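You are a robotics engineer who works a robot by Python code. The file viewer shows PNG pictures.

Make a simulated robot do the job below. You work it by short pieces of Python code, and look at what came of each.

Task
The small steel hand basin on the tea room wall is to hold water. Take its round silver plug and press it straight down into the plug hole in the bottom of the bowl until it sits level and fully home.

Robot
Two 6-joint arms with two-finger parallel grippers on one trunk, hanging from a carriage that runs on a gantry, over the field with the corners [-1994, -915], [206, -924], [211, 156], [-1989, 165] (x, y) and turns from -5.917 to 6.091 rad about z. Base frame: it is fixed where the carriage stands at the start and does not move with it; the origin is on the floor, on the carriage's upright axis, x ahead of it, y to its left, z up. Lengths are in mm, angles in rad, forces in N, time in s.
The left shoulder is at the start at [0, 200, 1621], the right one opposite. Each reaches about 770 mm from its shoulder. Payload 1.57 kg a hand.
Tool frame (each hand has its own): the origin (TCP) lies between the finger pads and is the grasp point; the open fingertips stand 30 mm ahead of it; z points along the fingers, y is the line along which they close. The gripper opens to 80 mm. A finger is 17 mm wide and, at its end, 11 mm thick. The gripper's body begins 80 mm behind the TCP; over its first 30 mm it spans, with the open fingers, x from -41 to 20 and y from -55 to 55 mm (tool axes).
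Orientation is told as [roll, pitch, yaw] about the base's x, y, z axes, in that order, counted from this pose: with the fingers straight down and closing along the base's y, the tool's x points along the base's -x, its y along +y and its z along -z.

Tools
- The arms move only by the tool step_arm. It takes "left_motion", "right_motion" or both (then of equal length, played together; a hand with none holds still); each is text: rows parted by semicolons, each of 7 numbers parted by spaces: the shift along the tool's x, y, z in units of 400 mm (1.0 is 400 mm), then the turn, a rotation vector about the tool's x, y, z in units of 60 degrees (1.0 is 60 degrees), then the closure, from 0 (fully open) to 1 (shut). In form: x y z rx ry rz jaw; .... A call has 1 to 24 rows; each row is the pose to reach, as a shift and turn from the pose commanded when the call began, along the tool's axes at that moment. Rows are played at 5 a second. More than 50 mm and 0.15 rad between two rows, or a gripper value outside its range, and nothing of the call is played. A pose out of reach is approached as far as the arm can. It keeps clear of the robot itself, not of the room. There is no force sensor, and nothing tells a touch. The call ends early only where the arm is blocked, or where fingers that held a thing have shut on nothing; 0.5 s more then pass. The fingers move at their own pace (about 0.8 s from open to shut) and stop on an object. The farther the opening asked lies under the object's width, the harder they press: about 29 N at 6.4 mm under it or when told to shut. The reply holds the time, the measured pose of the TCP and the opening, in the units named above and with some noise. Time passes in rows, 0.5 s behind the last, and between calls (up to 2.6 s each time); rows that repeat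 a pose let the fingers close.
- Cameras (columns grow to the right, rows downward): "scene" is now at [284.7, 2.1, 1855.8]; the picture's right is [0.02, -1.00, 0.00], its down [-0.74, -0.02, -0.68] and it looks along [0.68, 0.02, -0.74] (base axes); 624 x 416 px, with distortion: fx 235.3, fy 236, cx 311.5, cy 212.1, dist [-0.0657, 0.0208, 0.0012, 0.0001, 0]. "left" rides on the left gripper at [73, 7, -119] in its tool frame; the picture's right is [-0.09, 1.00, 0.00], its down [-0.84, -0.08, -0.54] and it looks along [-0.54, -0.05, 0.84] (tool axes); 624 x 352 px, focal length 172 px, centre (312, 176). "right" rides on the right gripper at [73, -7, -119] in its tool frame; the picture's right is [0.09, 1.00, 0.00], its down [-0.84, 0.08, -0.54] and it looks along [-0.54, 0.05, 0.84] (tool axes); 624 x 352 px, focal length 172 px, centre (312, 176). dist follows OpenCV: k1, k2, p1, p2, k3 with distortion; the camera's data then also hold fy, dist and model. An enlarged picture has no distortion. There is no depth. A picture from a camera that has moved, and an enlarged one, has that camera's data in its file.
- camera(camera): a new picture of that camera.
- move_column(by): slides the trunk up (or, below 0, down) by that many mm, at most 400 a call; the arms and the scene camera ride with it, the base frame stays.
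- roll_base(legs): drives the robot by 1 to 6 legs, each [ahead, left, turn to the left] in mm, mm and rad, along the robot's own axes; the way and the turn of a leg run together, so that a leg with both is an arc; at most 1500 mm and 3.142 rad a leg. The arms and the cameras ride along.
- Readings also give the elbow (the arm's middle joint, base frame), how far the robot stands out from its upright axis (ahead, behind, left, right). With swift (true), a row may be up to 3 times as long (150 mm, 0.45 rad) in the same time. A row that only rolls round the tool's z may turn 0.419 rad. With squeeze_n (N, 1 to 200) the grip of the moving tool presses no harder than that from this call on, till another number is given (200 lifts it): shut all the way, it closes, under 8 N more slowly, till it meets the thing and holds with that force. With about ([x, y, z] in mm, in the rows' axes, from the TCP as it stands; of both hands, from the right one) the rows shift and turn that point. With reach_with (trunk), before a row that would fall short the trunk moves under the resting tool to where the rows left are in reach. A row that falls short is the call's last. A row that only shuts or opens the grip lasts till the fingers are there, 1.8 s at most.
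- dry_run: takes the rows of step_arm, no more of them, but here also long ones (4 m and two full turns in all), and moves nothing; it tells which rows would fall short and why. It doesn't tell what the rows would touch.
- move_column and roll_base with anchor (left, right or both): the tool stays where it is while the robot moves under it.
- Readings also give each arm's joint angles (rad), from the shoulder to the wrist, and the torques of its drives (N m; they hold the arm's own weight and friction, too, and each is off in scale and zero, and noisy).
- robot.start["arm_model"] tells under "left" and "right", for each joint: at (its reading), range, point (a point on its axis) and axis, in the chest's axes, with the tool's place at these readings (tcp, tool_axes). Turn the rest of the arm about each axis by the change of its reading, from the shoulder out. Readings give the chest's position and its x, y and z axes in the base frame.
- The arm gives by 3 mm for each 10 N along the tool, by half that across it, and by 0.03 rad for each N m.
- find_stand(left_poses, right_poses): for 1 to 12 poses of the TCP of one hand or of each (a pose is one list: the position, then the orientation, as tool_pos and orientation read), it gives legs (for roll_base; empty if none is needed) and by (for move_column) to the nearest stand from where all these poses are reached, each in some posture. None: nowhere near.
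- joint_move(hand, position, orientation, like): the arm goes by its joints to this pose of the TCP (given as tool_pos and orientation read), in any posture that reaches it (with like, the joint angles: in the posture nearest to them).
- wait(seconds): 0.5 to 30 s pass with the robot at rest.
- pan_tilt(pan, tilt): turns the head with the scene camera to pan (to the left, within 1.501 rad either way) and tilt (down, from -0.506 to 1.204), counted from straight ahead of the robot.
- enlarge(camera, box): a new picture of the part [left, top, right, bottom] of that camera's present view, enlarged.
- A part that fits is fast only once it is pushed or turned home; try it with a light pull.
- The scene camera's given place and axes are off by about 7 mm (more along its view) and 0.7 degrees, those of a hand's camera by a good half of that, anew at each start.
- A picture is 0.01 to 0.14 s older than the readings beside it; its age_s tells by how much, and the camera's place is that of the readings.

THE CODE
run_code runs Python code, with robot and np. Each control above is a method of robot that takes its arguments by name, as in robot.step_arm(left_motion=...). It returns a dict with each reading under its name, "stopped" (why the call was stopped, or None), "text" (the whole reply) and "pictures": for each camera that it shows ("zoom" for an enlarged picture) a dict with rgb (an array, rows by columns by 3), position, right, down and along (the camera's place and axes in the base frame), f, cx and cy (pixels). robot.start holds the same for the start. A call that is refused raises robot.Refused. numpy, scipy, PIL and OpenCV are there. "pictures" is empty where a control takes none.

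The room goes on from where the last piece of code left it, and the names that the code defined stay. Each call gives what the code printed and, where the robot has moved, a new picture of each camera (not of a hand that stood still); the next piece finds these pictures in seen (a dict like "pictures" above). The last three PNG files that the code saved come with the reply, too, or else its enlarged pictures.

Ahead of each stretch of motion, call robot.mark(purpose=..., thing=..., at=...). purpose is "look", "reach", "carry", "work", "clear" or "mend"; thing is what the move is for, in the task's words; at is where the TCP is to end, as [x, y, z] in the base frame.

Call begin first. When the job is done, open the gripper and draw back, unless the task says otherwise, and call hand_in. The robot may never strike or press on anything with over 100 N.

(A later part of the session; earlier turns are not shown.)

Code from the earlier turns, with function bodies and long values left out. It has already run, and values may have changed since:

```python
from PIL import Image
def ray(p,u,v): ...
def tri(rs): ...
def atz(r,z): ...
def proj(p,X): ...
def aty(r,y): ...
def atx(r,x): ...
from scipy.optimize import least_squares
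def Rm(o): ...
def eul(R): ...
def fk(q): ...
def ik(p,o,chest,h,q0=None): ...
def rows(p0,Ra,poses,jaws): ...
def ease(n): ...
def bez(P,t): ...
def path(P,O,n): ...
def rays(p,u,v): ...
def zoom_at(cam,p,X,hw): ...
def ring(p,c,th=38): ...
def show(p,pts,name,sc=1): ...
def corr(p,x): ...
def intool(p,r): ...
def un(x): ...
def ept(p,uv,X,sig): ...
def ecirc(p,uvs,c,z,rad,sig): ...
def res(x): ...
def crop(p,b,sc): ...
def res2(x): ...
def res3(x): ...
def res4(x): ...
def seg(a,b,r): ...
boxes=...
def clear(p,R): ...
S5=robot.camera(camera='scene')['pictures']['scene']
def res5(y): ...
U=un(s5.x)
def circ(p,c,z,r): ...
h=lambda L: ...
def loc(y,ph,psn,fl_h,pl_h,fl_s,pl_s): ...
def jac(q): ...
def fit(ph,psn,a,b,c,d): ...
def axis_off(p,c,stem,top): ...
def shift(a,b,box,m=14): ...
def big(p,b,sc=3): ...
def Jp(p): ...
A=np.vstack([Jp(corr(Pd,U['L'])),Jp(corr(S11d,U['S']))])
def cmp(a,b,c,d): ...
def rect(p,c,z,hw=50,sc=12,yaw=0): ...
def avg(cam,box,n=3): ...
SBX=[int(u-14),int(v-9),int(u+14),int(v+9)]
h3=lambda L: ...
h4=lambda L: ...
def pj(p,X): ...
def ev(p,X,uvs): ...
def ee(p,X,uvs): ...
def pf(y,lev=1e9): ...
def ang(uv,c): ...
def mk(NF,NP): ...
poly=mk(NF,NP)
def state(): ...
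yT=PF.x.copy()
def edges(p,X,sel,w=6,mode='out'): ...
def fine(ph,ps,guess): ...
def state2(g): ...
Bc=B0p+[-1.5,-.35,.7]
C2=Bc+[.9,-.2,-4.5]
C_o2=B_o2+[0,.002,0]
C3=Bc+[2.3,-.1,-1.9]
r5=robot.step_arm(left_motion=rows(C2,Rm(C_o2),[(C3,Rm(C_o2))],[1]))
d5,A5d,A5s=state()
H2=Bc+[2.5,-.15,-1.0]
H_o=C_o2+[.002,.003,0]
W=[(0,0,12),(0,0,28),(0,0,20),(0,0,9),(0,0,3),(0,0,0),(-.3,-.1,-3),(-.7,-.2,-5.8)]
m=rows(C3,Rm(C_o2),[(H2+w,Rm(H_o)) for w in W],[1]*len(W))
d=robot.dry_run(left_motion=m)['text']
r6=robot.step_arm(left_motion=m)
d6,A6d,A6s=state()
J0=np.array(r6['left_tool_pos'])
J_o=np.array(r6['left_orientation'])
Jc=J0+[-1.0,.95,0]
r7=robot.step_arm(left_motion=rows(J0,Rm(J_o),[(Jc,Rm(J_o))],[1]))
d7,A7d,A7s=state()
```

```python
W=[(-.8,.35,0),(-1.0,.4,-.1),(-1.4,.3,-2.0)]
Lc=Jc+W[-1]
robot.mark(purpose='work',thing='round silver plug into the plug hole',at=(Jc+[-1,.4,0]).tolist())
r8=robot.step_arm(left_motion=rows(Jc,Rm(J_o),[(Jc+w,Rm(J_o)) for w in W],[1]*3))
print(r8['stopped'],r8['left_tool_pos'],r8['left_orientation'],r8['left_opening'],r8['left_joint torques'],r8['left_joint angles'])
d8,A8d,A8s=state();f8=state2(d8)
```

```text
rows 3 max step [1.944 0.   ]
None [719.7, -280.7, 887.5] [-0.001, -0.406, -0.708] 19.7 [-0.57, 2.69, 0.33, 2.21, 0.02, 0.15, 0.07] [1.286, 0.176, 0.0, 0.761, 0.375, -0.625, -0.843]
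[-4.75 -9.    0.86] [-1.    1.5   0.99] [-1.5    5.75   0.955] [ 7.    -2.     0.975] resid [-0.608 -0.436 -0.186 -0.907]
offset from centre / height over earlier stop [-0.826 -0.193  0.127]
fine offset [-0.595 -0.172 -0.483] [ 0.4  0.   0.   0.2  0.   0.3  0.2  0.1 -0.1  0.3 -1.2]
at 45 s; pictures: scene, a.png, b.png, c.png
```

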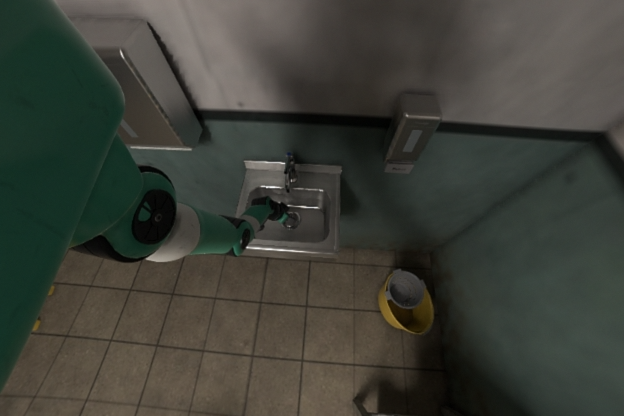

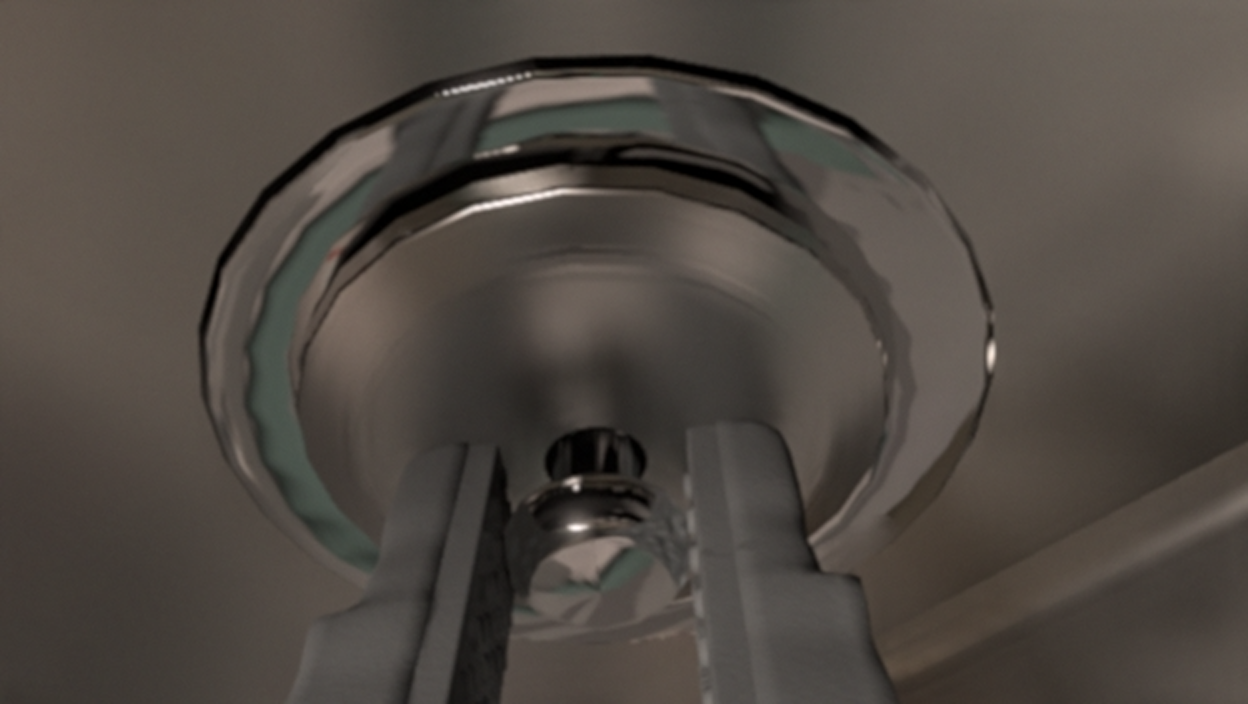

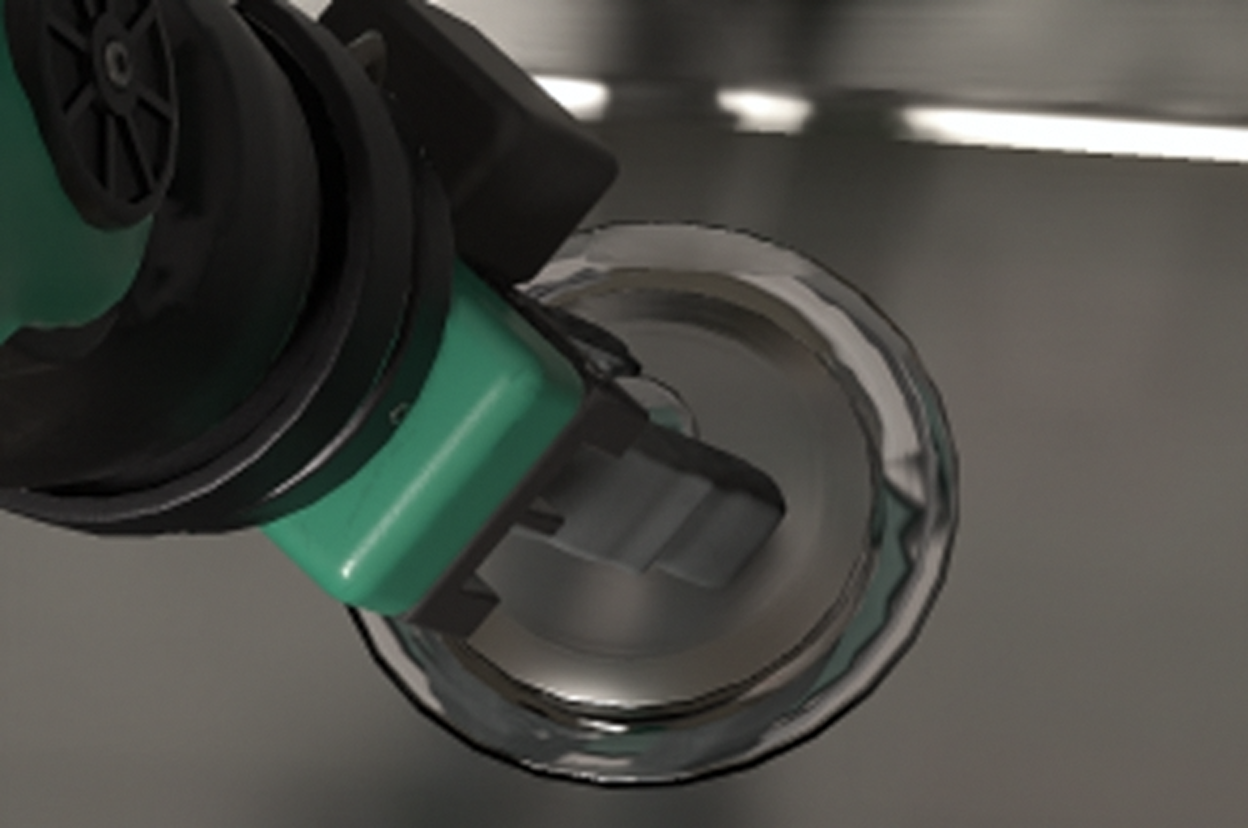

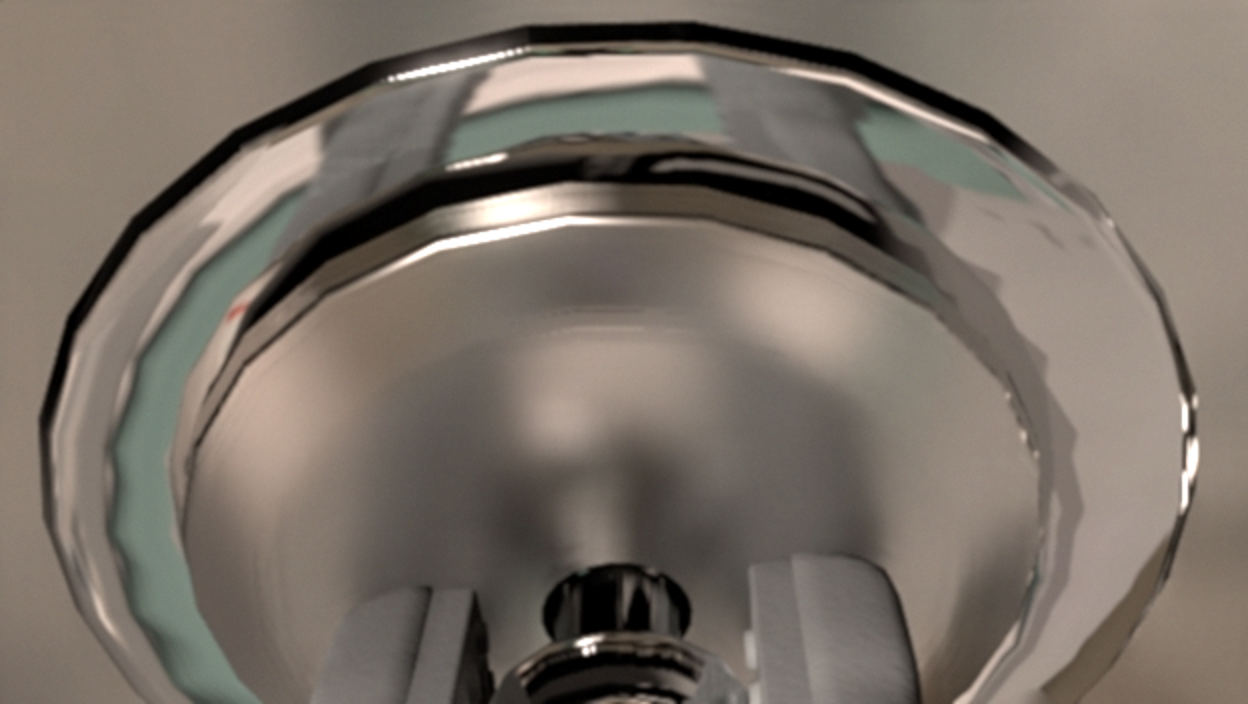

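```python
boxes[0]=([-20,-55,-80],[10,55,30])
End=np.array([680,-245,1020.]);End_o=np.array([0,-.68,-.7])
ps=[(Lc+w,Rm(J_o)) for w in ([.3,0,1.3],[.3,0,2.8],[.3,0,7])]
S0=Lc+[.3,0,7]
ts=[.1,.24,.42,.6,.77,.91,1]
ps+=[(bez([S0,S0+[-3,3,45],End+[8,-8,-45],End],t),Rm(bez([J_o,J_o+[0,-.04,0],End_o],t))) for t in ts]
jaws=[.65,.55,.45,.35,.25,.15,.05,0,0,0]
for p,R in ps: print(p.round(),ik(p,eul(R),np.array([201.8,-217.6,1550]),-1.4227)[0][5],clear(p,R)[0][:4],(p+R@[73,7,-119]).round())
m=rows(Lc,Rm(J_o),ps,jaws);d=robot.dry_run(left_motion=m)['text'];print(d)
if d.startswith('every') and min(clear(p,R)[0][:4].min() for p,R in ps)>=12:
    robot.mark(purpose='clear',thing='round silver plug',at=End.tolist())
    r9=robot.step_arm(left_motion=m);print(r9['text'])
    L9=robot.camera(camera='left')['pictures']['left']
    F9=zoom_at('left',L9,[726,-287,855],60);S9=avg('scene',SBX,2);O9=zoom_at('scene',S5,[720,-290,950],90)
    show(F9,[],'a.png',2);show(S9,[],'b.png',2);show(O9,[],'c.png',1)
```

```text
[ 720. -281.  886.] -0.64 [ 60.  36.  18. 132.] [ 638. -202.  967.]
[ 720. -281.  888.] -0.65 [ 59.  35.  18. 131.] [ 638. -202.  968.]
[ 720. -281.  892.] -0.68 [ 56.  33.  18. 129.] [ 638. -202.  972.]
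[ 718. -280.  905.] -0.75 [ 52.  31.  23. 128.] [ 635. -200.  985.]
[ 714. -276.  923.] -0.84 [ 51.  34.  34. 131.] [ 630. -195. 1000.]
[ 706. -269.  946.] -0.92 [ 53.  51.  54. 143.] [ 620. -186. 1019.]
[ 697. -260.  968.] -0.98 [ 54.  70.  74. 158.] [ 608. -175. 1035.]
[ 688. -253.  990.] -1.03 [ 52.  92.  89. 175.] [ 596. -166. 1049.]
[ 683. -248. 1008.] -1.07 [ 48. 103. 105. 187.] [ 588. -159. 1060.]
[ 680. -245. 1020.] -1.09 [ 49. 109. 116. 194.] [ 584. -155. 1067.]
rows 10 max step [25.622  0.059]
left hand would fall short: row 8, 9, 10 (row 8: joint 5 at its end (1 is at the shoulder); short by 27.0 mm and 0.052 rad; another posture of the arm reaches the last pose; with reach_with the robot looks for a place from which the rows are in reach)
at 45 s; pictures: scene
```

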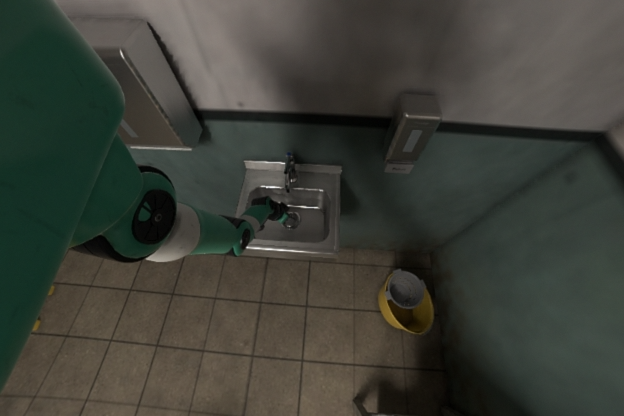

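```python
End=np.array([690,-245,1020.]);End_o=np.array([0,-.8,-.55])
ps=ps[:3]+[(bez([S0,S0+[-3,3,45],End+[6,-8,-45],End],t),Rm(bez([J_o,J_o+[0,-.1,0],End_o],t))) for t in ts]
for p,R in ps: print(p.round(),ik(p,eul(R),np.array([201.8,-217.6,1550]),-1.4227)[0][5],clear(p,R)[0][:4],(p+R@[73,7,-119]).round())
m=rows(Lc,Rm(J_o),ps,jaws);d=robot.dry_run(left_motion=m)['text'];print(d)
if d.startswith('every') and min(clear(p,R)[0][:4].min() for p,R in ps)>=12:
    robot.mark(purpose='clear',thing='round silver plug',at=End.tolist())
    r9=robot.step_arm(left_motion=m);print(r9['text'])
    L9=robot.camera(camera='left')['pictures']['left']
    F9=zoom_at('left',L9,[726,-287,855],80);S9=avg('scene',SBX,2);O9=zoom_at('scene',S5,[720,-290,950],90)
    show(F9,[],'a.png',2);show(S9,[],'b.png',2);show(O9,[],'c.png',1)
```

```text
[ 720. -281.  886.] -0.64 [ 60.  36.  18. 132.] [ 638. -202.  967.]
[ 720. -281.  888.] -0.65 [ 59.  35.  18. 131.] [ 638. -202.  968.]
[ 720. -281.  892.] -0.68 [ 56.  33.  18. 129.] [ 638. -202.  972.]
[ 718. -280.  905.] -0.74 [ 53.  32.  24. 129.] [ 635. -199.  983.]
[ 715. -276.  923.] -0.81 [ 52.  36.  37. 133.] [ 629. -194.  997.]
[ 709. -269.  946.] -0.86 [ 53.  53.  59. 144.] [ 618. -186. 1012.]
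[ 702. -260.  968.] -0.89 [ 51.  74.  80. 159.] [ 605. -178. 1026.]
[ 696. -253.  990.] -0.89 [ 45.  95.  97. 173.] [ 593. -171. 1037.]
[ 692. -248. 1008.] -0.87 [ 41. 108. 113. 184.] [ 583. -168. 1045.]
[ 690. -245. 1020.] -0.86 [ 42. 114. 124. 190.] [ 578. -168. 1051.]
rows 10 max step [24.855  0.087]
every row is in reach
t: 47.9
left_tool_pos: [689.5, -245.1, 1020.2]
left_orientation: [0.0, -0.799, -0.552]
left_opening: 80.1
left_joint angles: [1.604, -0.335, 0.0, 1.709, 0.691, -0.85, -1.059]
left_joint torques: [0.11, 0.21, 0.3, 3.48, 0.37, 0.46, -0.06]
left_elbow: [333.2, -199.2, 1252.7]
right_tool_pos: [-37.4, -610.8, 929.0]
right_orientation: [0.0, 0.001, -1.423]
right_opening: 79.9
right_joint angles: [0.26, 0.585, 0.0, 0.361, 0.0, -0.946, -0.26]
right_joint torques: [0.41, 10.39, 1.03, 2.97, 0.0, -0.1, -0.09]
right_elbow: [-16.8, -441.1, 1319.0]
left joints allow a turn about the tool's z of: [1.92, -4.014]
trunk travel left (down, up): [-552.0, 84.0]
robot x, y, heading: [202.6, -217.9, -1.42]
stands out: [400.0, 94.0, 533.0, 348.0]
chest position: [201.4, -217.9, 1551.9]
chest axes: [[0.1476, -0.989, 0.0], [0.989, 0.1476, 0.0], [0.0, 0.0, 1.0]]
head pan, tilt: [1.499, 1.098]
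at 48 s; pictures: scene, left, a.png, b.png, c.png
```

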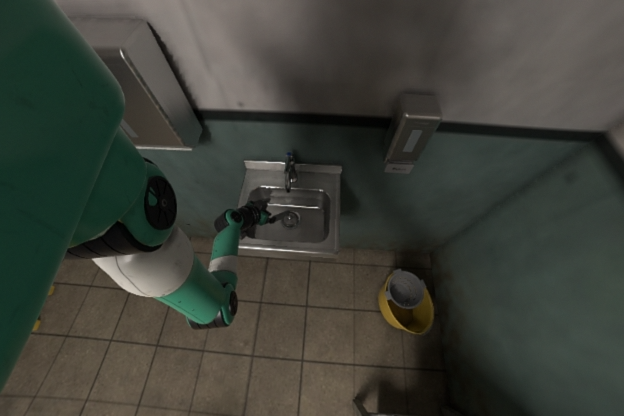

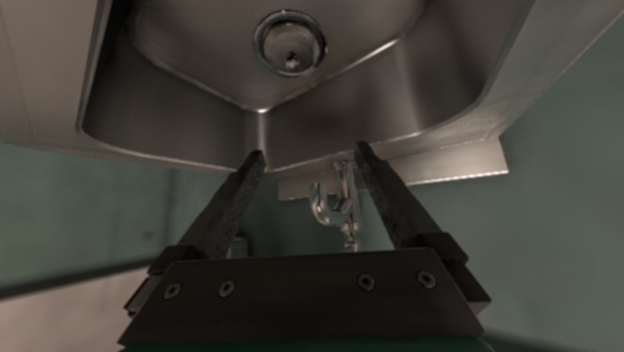

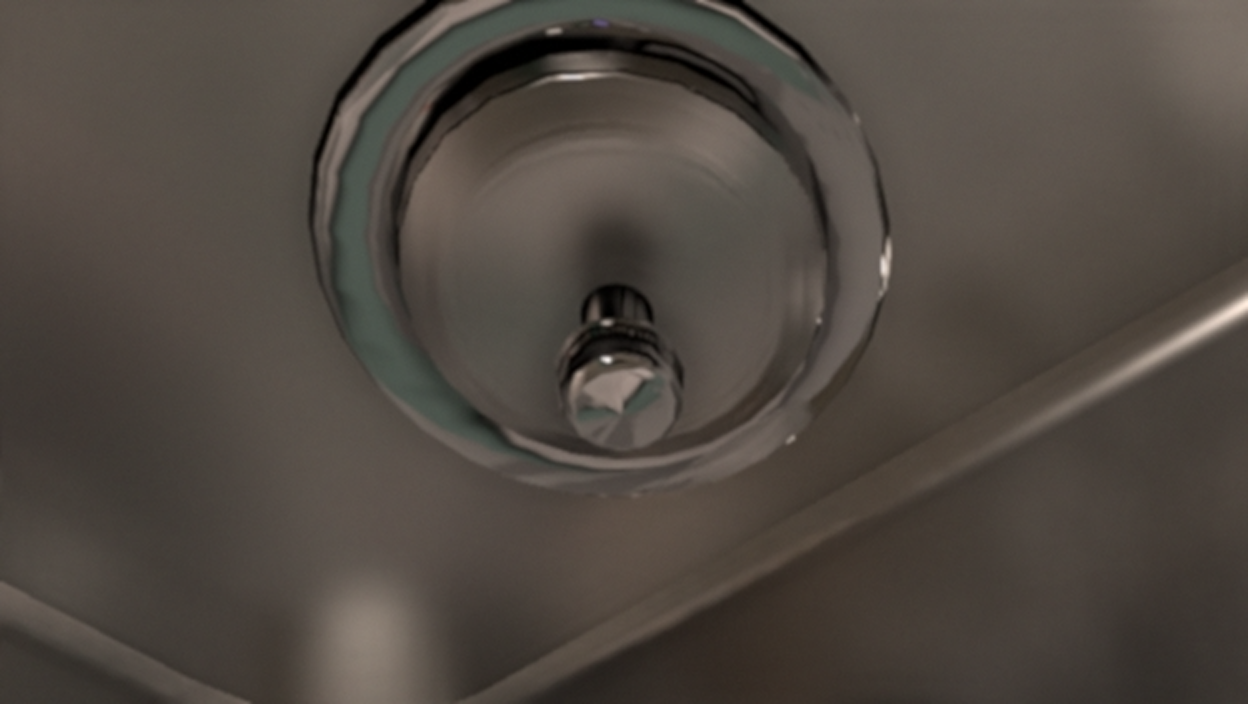

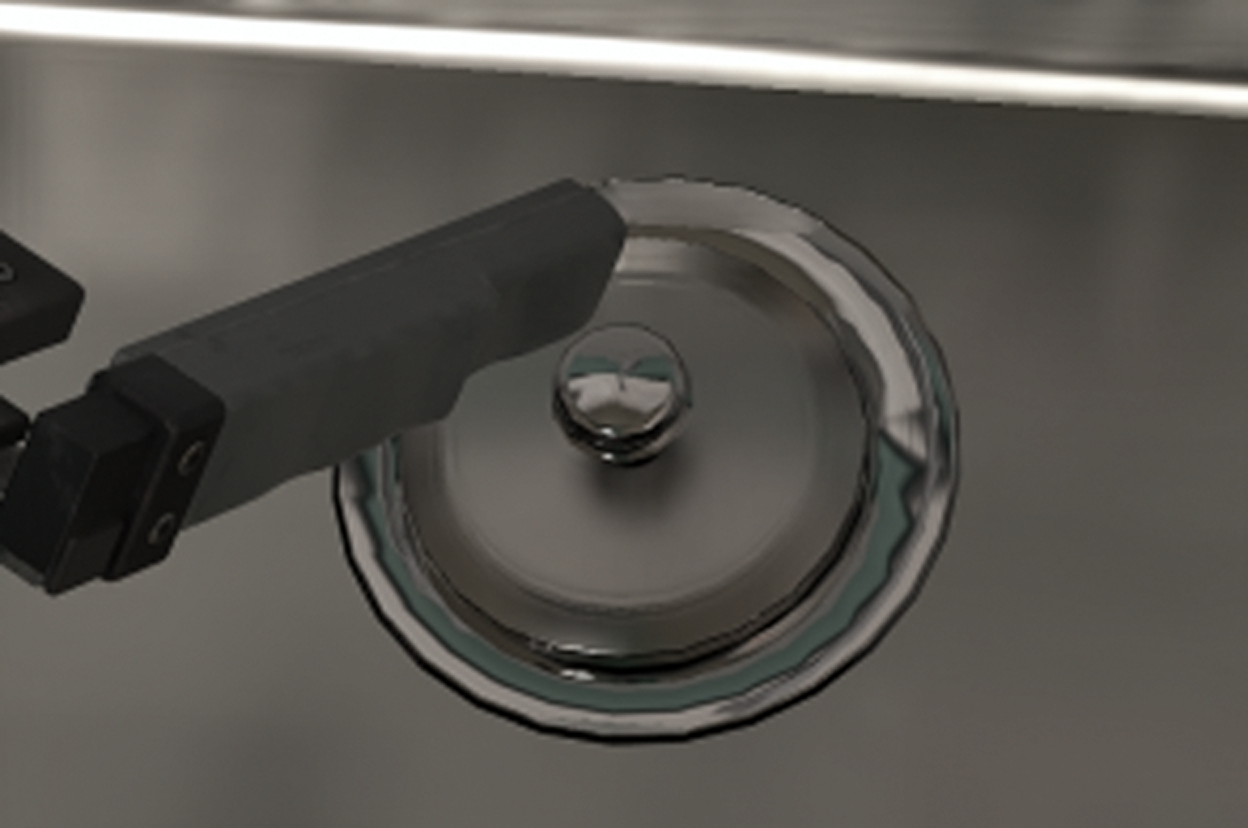

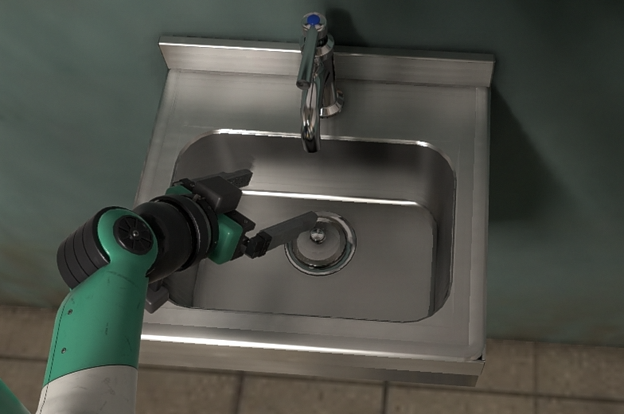

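```python
G9=avg('left',[222,2,358,80],2)
print(G9['f'])
Image.fromarray(np.clip(G9['rgb'][:,120:500]*1.6,0,255).astype('uint8')).resize((1520,1408),Image.BICUBIC).save('a.png')
Image.fromarray(np.clip(S9['rgb'][30:390,130:490]*1.6,0,255).astype('uint8')).resize((1440,1440),Image.BICUBIC).save('b.png')
```

```text
775.1
at 48 s; pictures: a.png, b.png
```

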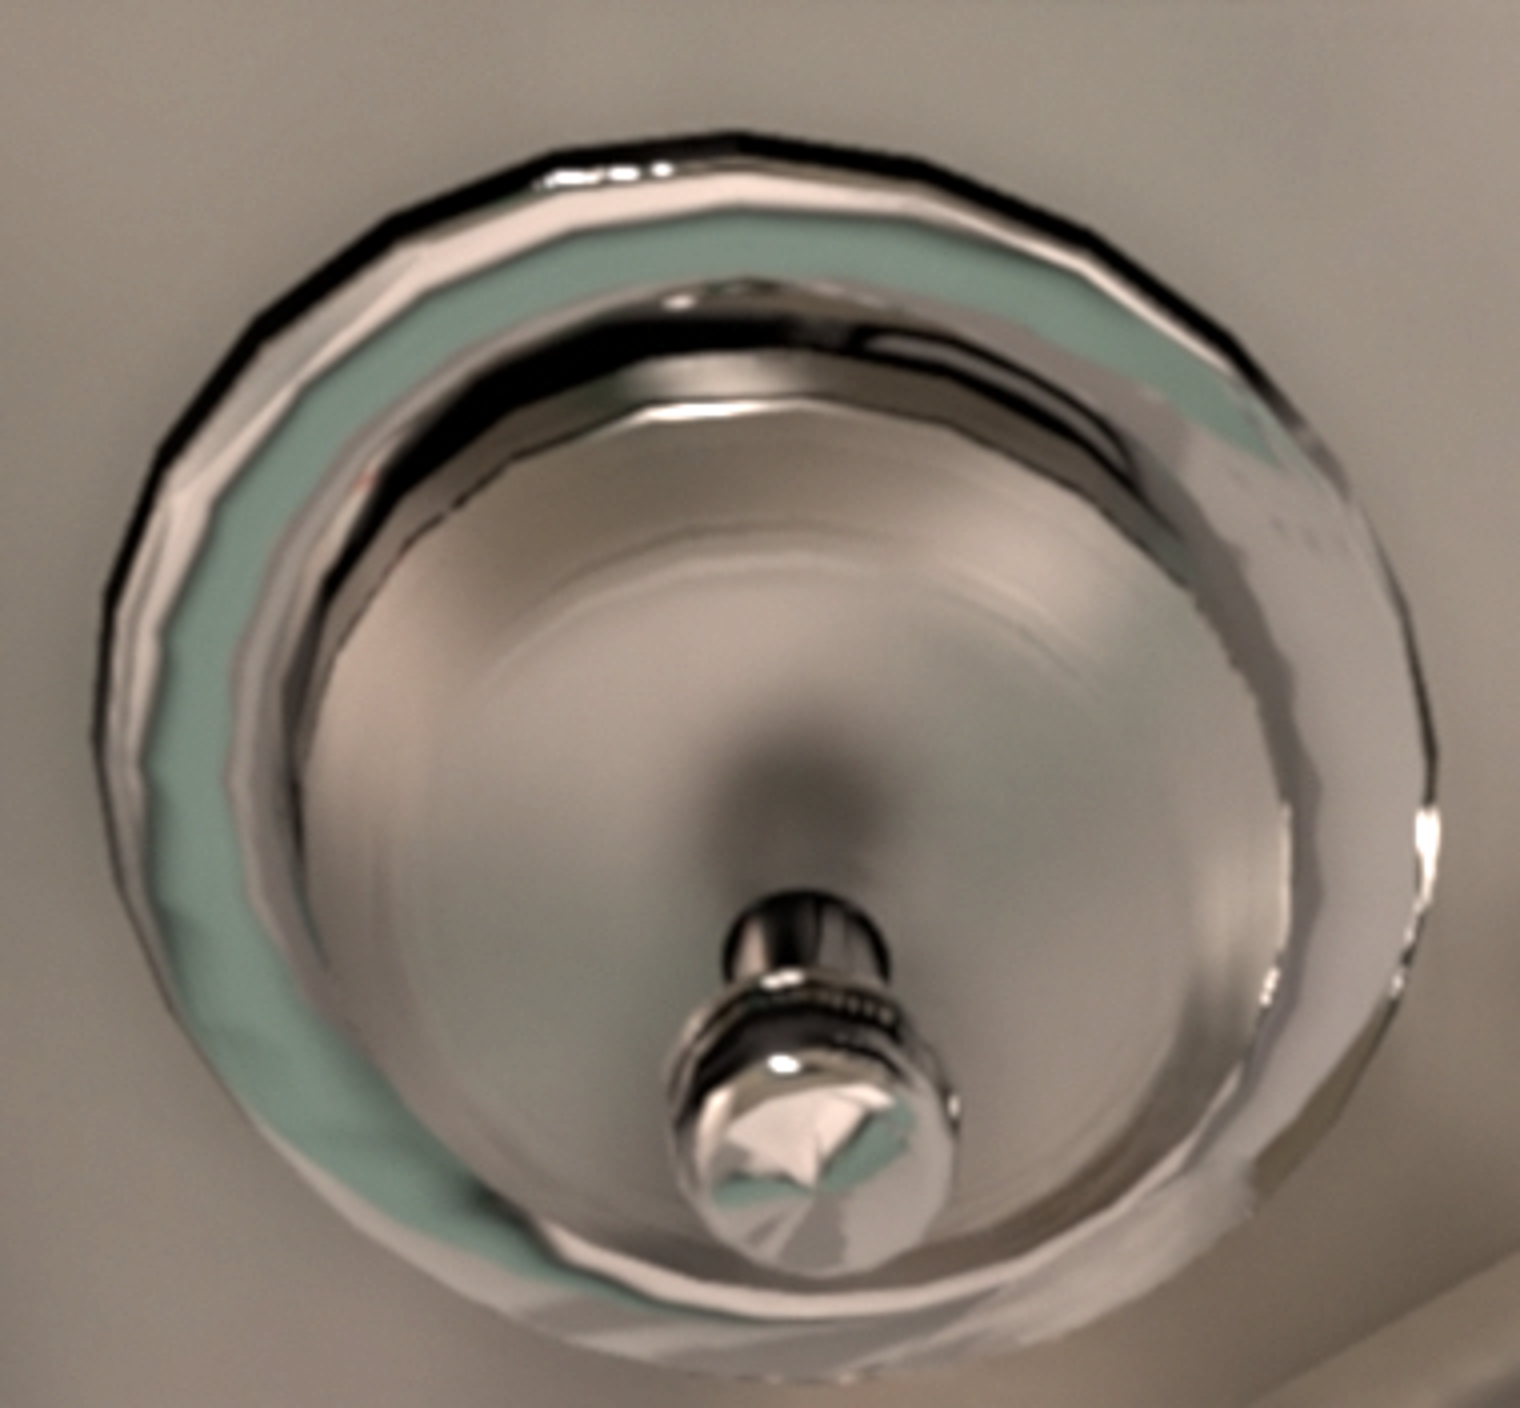

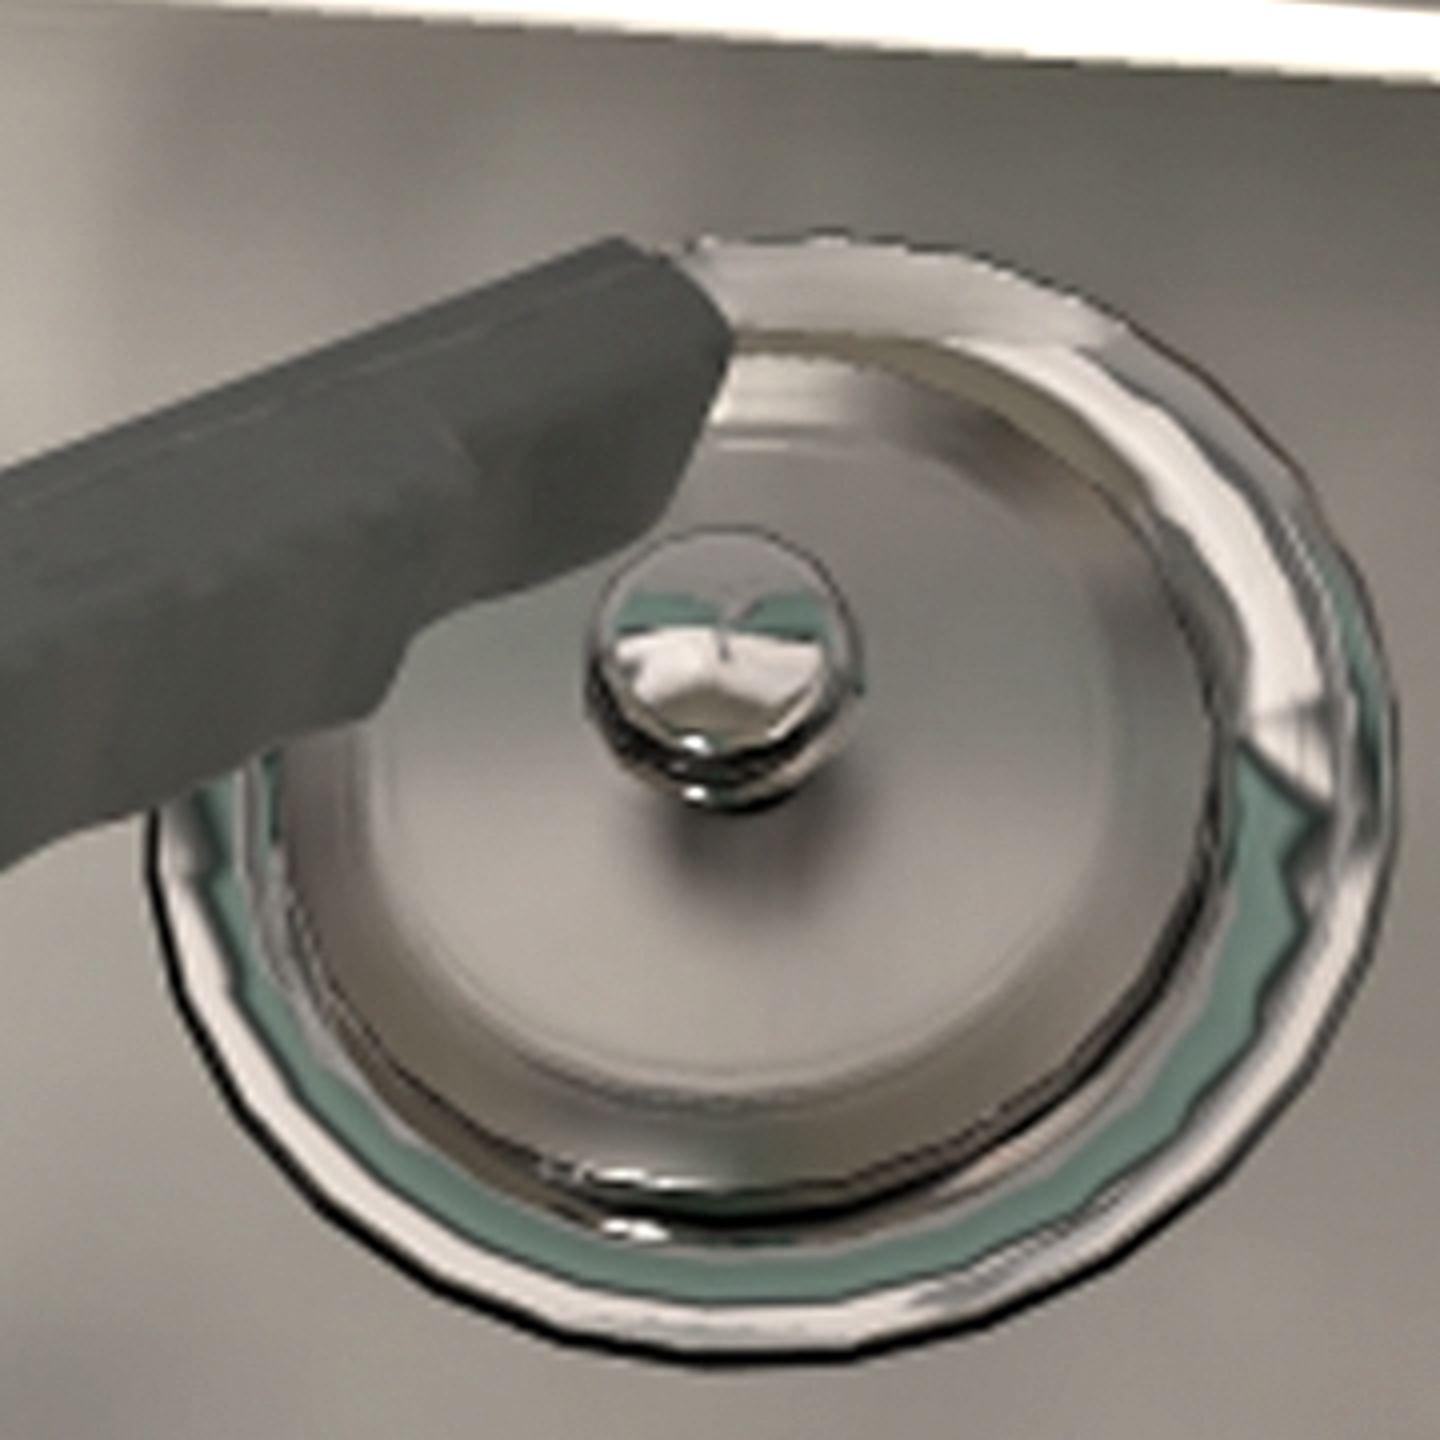

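```python
g4=lambda L:[((u+.5)/4-.5+120,(v+.5)/4-.5) for u,v in L]
fb=g4([(738,128),(918,156),(1088,228),(1230,332),(1340,468),(1410,612),(1438,755),(555,150),(390,216),(252,322),(158,450),(103,597),(90,742)])
ft2=g4([(355,1228),(520,1322),(690,1372),(845,1382),(1030,1348),(265,1138),(1335,1115)])
pt=g4([(800,399),(943,424),(1075,490),(1180,582),(645,412),(512,462),(405,550),(335,660),(303,780)])
pb=g4([(800,349),(943,376),(1072,440),(645,358),(510,412)])
pt2=g4([(1290,830),(1280,945),(1245,1050),(1175,1160),(1020,1262),(850,1295),(700,1283),(560,1225)])
sfb=h4([(700,1368),(850,1366),(990,1328),(1115,1264),(560,1345),(435,1295),(322,1213),(230,1108),(168,985),(142,860),(1228,1170),(1312,1062),(1372,940),(1400,810)])
sft=h4([(1355,568),(1285,455),(1195,358),(1075,290),(950,246),(820,234)])
spt=h4([(780,355),(890,370),(985,405),(1075,458),(1145,535),(1193,625),(1214,720),(1205,830),(1180,920),(1115,1010),(1035,1082),(940,1140),(840,1178),(730,1192),(620,1180),(500,1140),(400,1070),(325,975),(285,860)])
a1=corr(G9,U['L'])
def pf2(x):
    y=yT.copy();y[[0,1,2,3,4,5,11,12,13,14,15]]=x
    d=y[:3];p=d+y[3:6];rf,hf,af,rp,hp,ap=y[6:12];b=corr(S9,U['S']+np.r_[y[12:14],0,0,0,0]);t=y[14:16];tf=y[18:20]*.5
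    FB,FT=poly(d,rf,af,tf),poly(d,rf+y[16],af,tf,dz=hf);PT,PB=poly(p,rp,ap,t+tf),poly(p,rp+y[17],ap,t+tf,-hp)
    return np.r_[.5*ev(a1,FB,fb),ee(a1,FB,fb),ee(a1,FT,ft2),.5*ev(a1,PT,pt),ee(a1,PT,pt),.5*ev(a1,PB,pb),ee(a1,PT,pt2),ee(b,FB,sfb),ee(b,FT,sft),ee(b,PT,spt)]
x0=yT[[0,1,2,3,4,5,11,12,13,14,15]].copy();x0[3:5]=[.5,1]
r=least_squares(pf2,x0,loss='soft_l1',x_scale='jac');print(r.x,'\n',np.sqrt(np.diag(np.linalg.inv(r.jac.T@r.jac)))*r.fun.std(),r.fun.std())
```

```text
[ 727.661 -287.916  849.576    0.085    1.658    3.656    2.427    2.074
   -0.479    0.001    0.014] 
 [0.113 0.102 0.194 0.134 0.088 0.191 0.004 0.139 0.062 0.004 0.004] 0.6236336906549318
at 48 s; pictures: none, as the robot has not moved
```

```python
Gc=np.array([721.0,-281.1,890.6]);Go=np.array([-.002,-.404,-.703])
S1=Gc+[0,0,4]
ts2=[.9,.74,.56,.38,.22,.09,0]
ps=[(bez([S1,S1+[-3,3,45],End+[6,-8,-45],End],t),Rm(bez([Go,Go+[0,-.1,0],End_o],t))) for t in ts2]+[(Gc,Rm(Go))]
m=rows(End,Rm(End_o),ps,[.15,.3,.45,.55,.55,.55,.55,.55]);d=robot.dry_run(left_motion=m)['text'];print(d,min(clear(p,R)[0][:4].min() for p,R in ps))
if d.startswith('every'):
    robot.mark(purpose='mend',thing='round silver plug',at=Gc.tolist())
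    r10=robot.step_arm(left_motion=m)
    def rep(r_):
        q=np.array(r_['left_joint angles']);p,R=fk(q);Rh=np.array(r_['chest axes']).T
        print(r_['stopped'],r_['left_tool_pos'],r_['left_orientation'],r_['left_opening'],r_['left_joint torques'],'fk',(Rh@p+[201.8,-217.6,1550]).round(1),r_['trunk travel left (down, up)'])
    rep(r10)
    a=robot.enlarge(camera='left', box=[232,90,392,180])['pictures']['zoom'];b=zoom_at('scene',S5,[725,-286,868],20)
    show(a,[],'a.png',2);show(b,[],'b.png',2)
    print('flange',shift(A8d,a,(180,200,260,480),m=18),shift(A8d,a,(930,200,1000,480),m=18),'plug',shift(A8d,a,(430,185,760,280),m=20),'knob',shift(A8d,a,(545,490,665,615),m=20))
```

```text
rows 8 max step [24.428  0.093]
every row is in reach 16.0
None [720.6, -280.6, 891.6] [-0.004, -0.405, -0.702] 35.5 [-0.4, 3.97, 0.38, 2.46, 0.08, 0.36, 0.0] fk [ 720.  -280.5  888.4] [-552.0, 84.0]
flange (1.0, -20.0, 0.98) (-12.0, -13.5, 0.95) plug (12.0, -22.5, 0.97) knob (10.0, -26.0, 0.97)
at 50 s; pictures: scene, left, a.png, b.png
```

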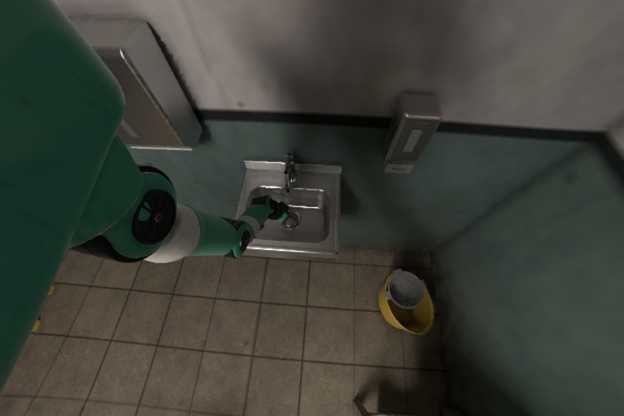

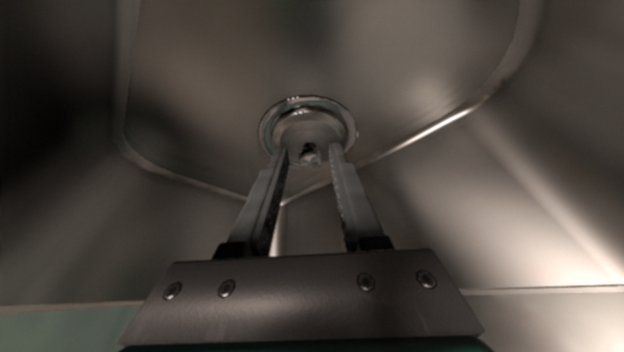

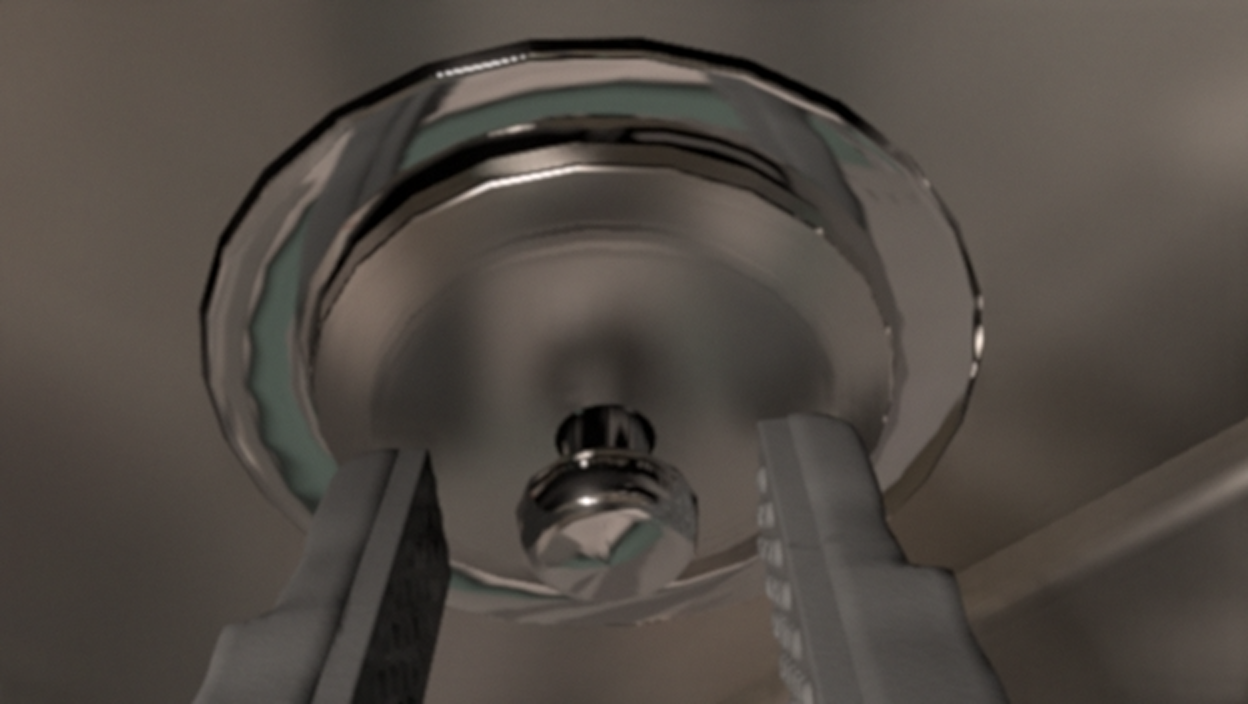

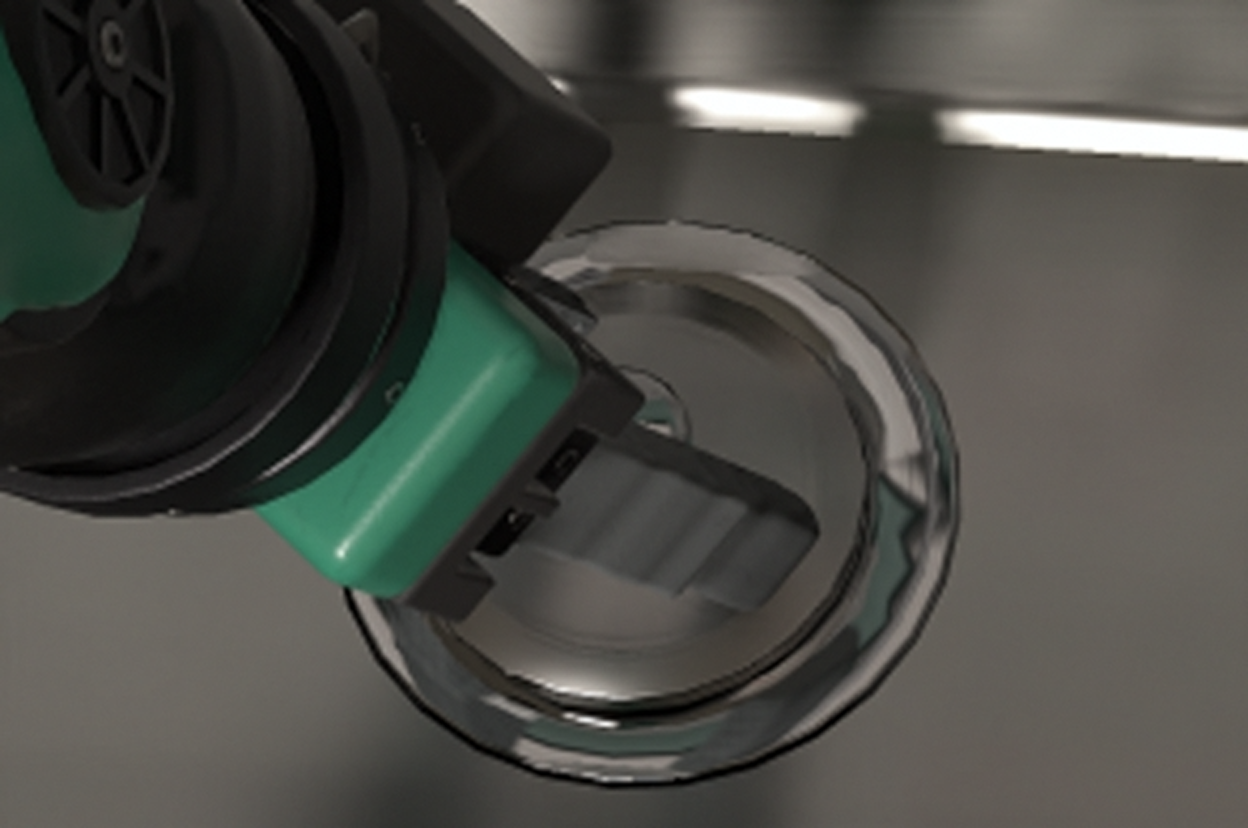

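```python
G3=Gc+[.65,-.55,0]
robot.mark(purpose='mend',thing='round silver plug into the plug hole',at=G3.tolist())
r11=robot.step_arm(left_motion=rows(Gc,Rm(Go),[(Gc,Rm(Go)),(G3,Rm(Go))],[1,1]),squeeze_n=20);rep(r11)
def state3():
    a=robot.enlarge(camera='left', box=[232,90,392,180])['pictures']['zoom'];b=zoom_at('scene',S5,[725,-286,868],20)
    S=lambda *k:np.array(shift(*k,m=16))
    hf=(S(a10,a,(180,180,260,460))+S(a10,a,(925,180,995,460)))/2;hp=(S(a10,a,(440,165,770,260))+S(a10,a,(555,400,660,455)))/2
    sf=(S(b10,b,(915,330,980,640))+S(b10,b,(480,760,800,794)))/2;sp=(S(b10,b,(500,640,740,705))+S(b10,b,(650,370,695,420)))/2
    y=np.r_[(hp-hf)[:2],(sp-sf)[:2]]
    print(hf,hp,sf,sp);print('3D',np.linalg.lstsq(A,y,rcond=None)[0]+[.09,1.66,0],'hand only',np.linalg.solve(A[:2,:2],y[:2])+[.09,1.66],'scene only',np.linalg.solve(A[2:,:2],y[2:])+[.09,1.66])
    show(a,[],'a.png',2);show(b,[],'b.png',2);return a,b
a10,b10=a,b
a11,b11=state3()
```

```text
rows 2 max step [0.851 0.   ]
None [720.9, -280.6, 891.6] [-0.003, -0.402, -0.703] 19.8 [-0.52, 3.63, 0.35, 2.57, 0.11, 0.48, 0.02] fk [ 721.4 -281.2  888.9] [-552.0, 84.0]
[-0.25   2.25   0.955] [-10.      3.5     0.965] [ 1.5  -1.75  0.91] [7.25 1.   0.87]
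3D [-0.477  0.719 -0.001] hand only [-0.61   0.722] scene only [-0.293  0.775]
at 52 s; pictures: scene, left, a.png, b.png
```

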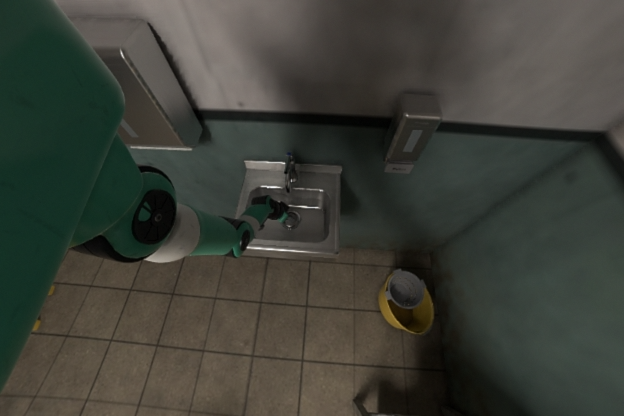

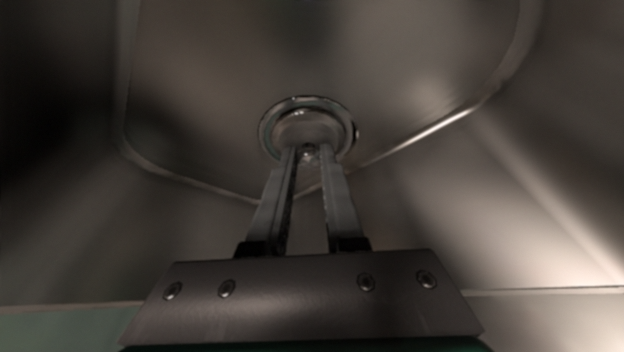

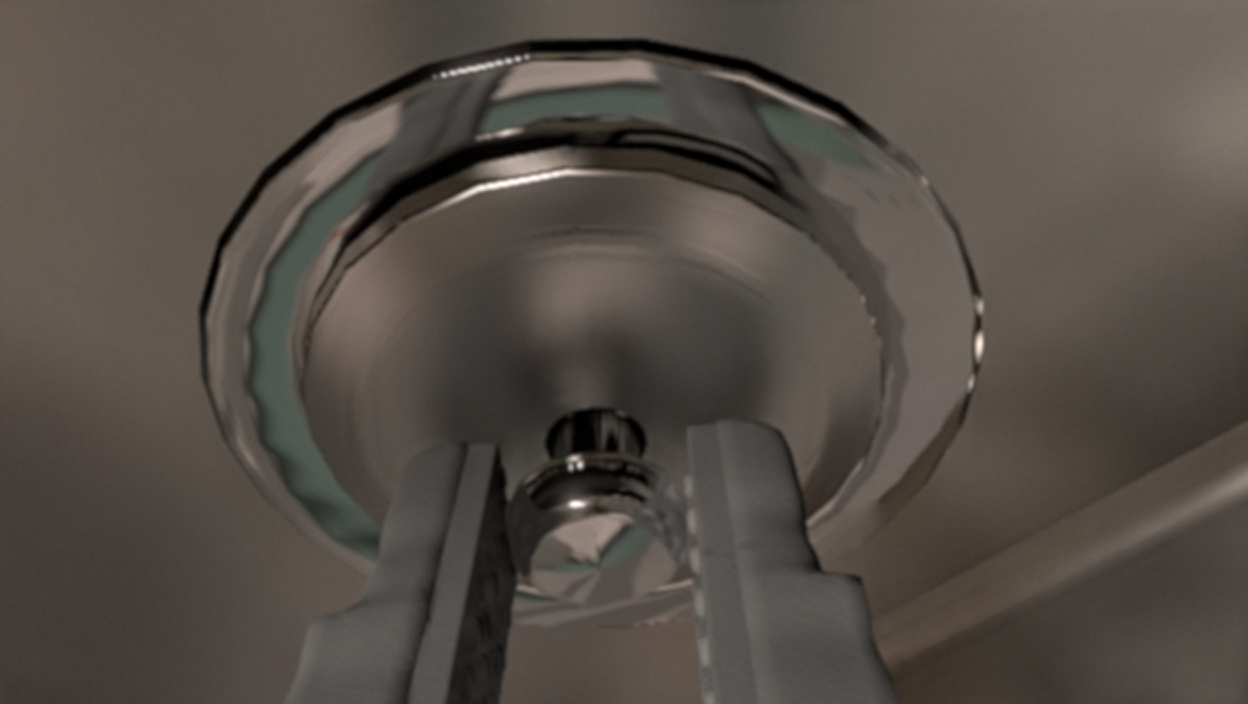

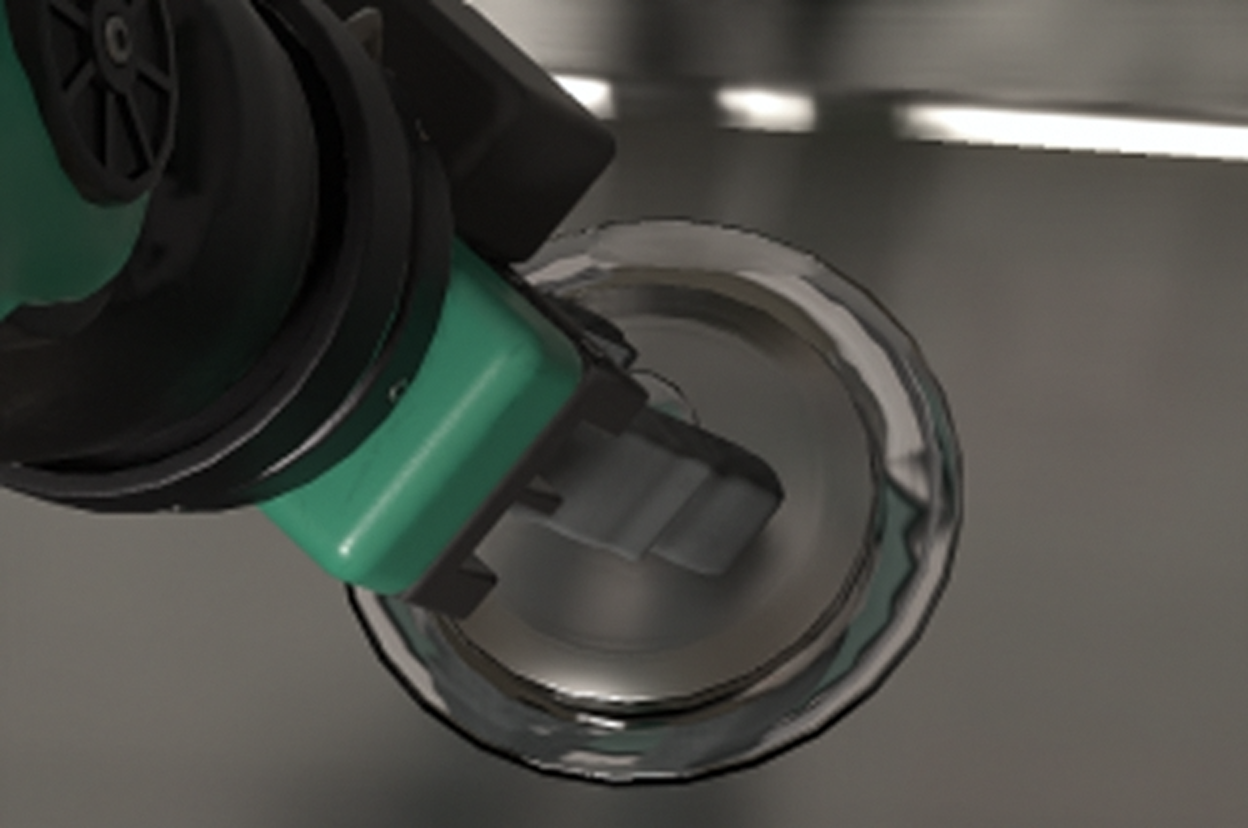

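```python
W=[(.3,-.55,.25),(.35,-.6,-.3),(0,-.65,-3.3)]
G4=G3+W[-1]
robot.mark(purpose='work',thing='round silver plug into the plug hole',at=(G3+[.3,-.6,0]).tolist())
r12=robot.step_arm(left_motion=rows(G3,Rm(Go),[(G3+w,Rm(Go)) for w in W],[1]*3),squeeze_n=200);rep(r12)
a12,b12=state3()
```

```text
rows 3 max step [3.021 0.   ]
None [721.1, -282.2, 890.9] [-0.006, -0.4, -0.703] 19.6 [-0.6, 3.4, 0.34, 1.5, 0.09, 0.68, -0.07] fk [ 721.2 -281.2  888.3] [-552.0, 84.0]
[-1.25 -1.    0.97] [-10.25    3.5     0.965] [ 4.75  -0.5    0.925] [11.75   0.     0.865]
3D [-0.199  0.55   0.218] hand only [-0.17   0.401] scene only [0.08  0.633]
at 53 s; pictures: scene, a.png, b.png
```

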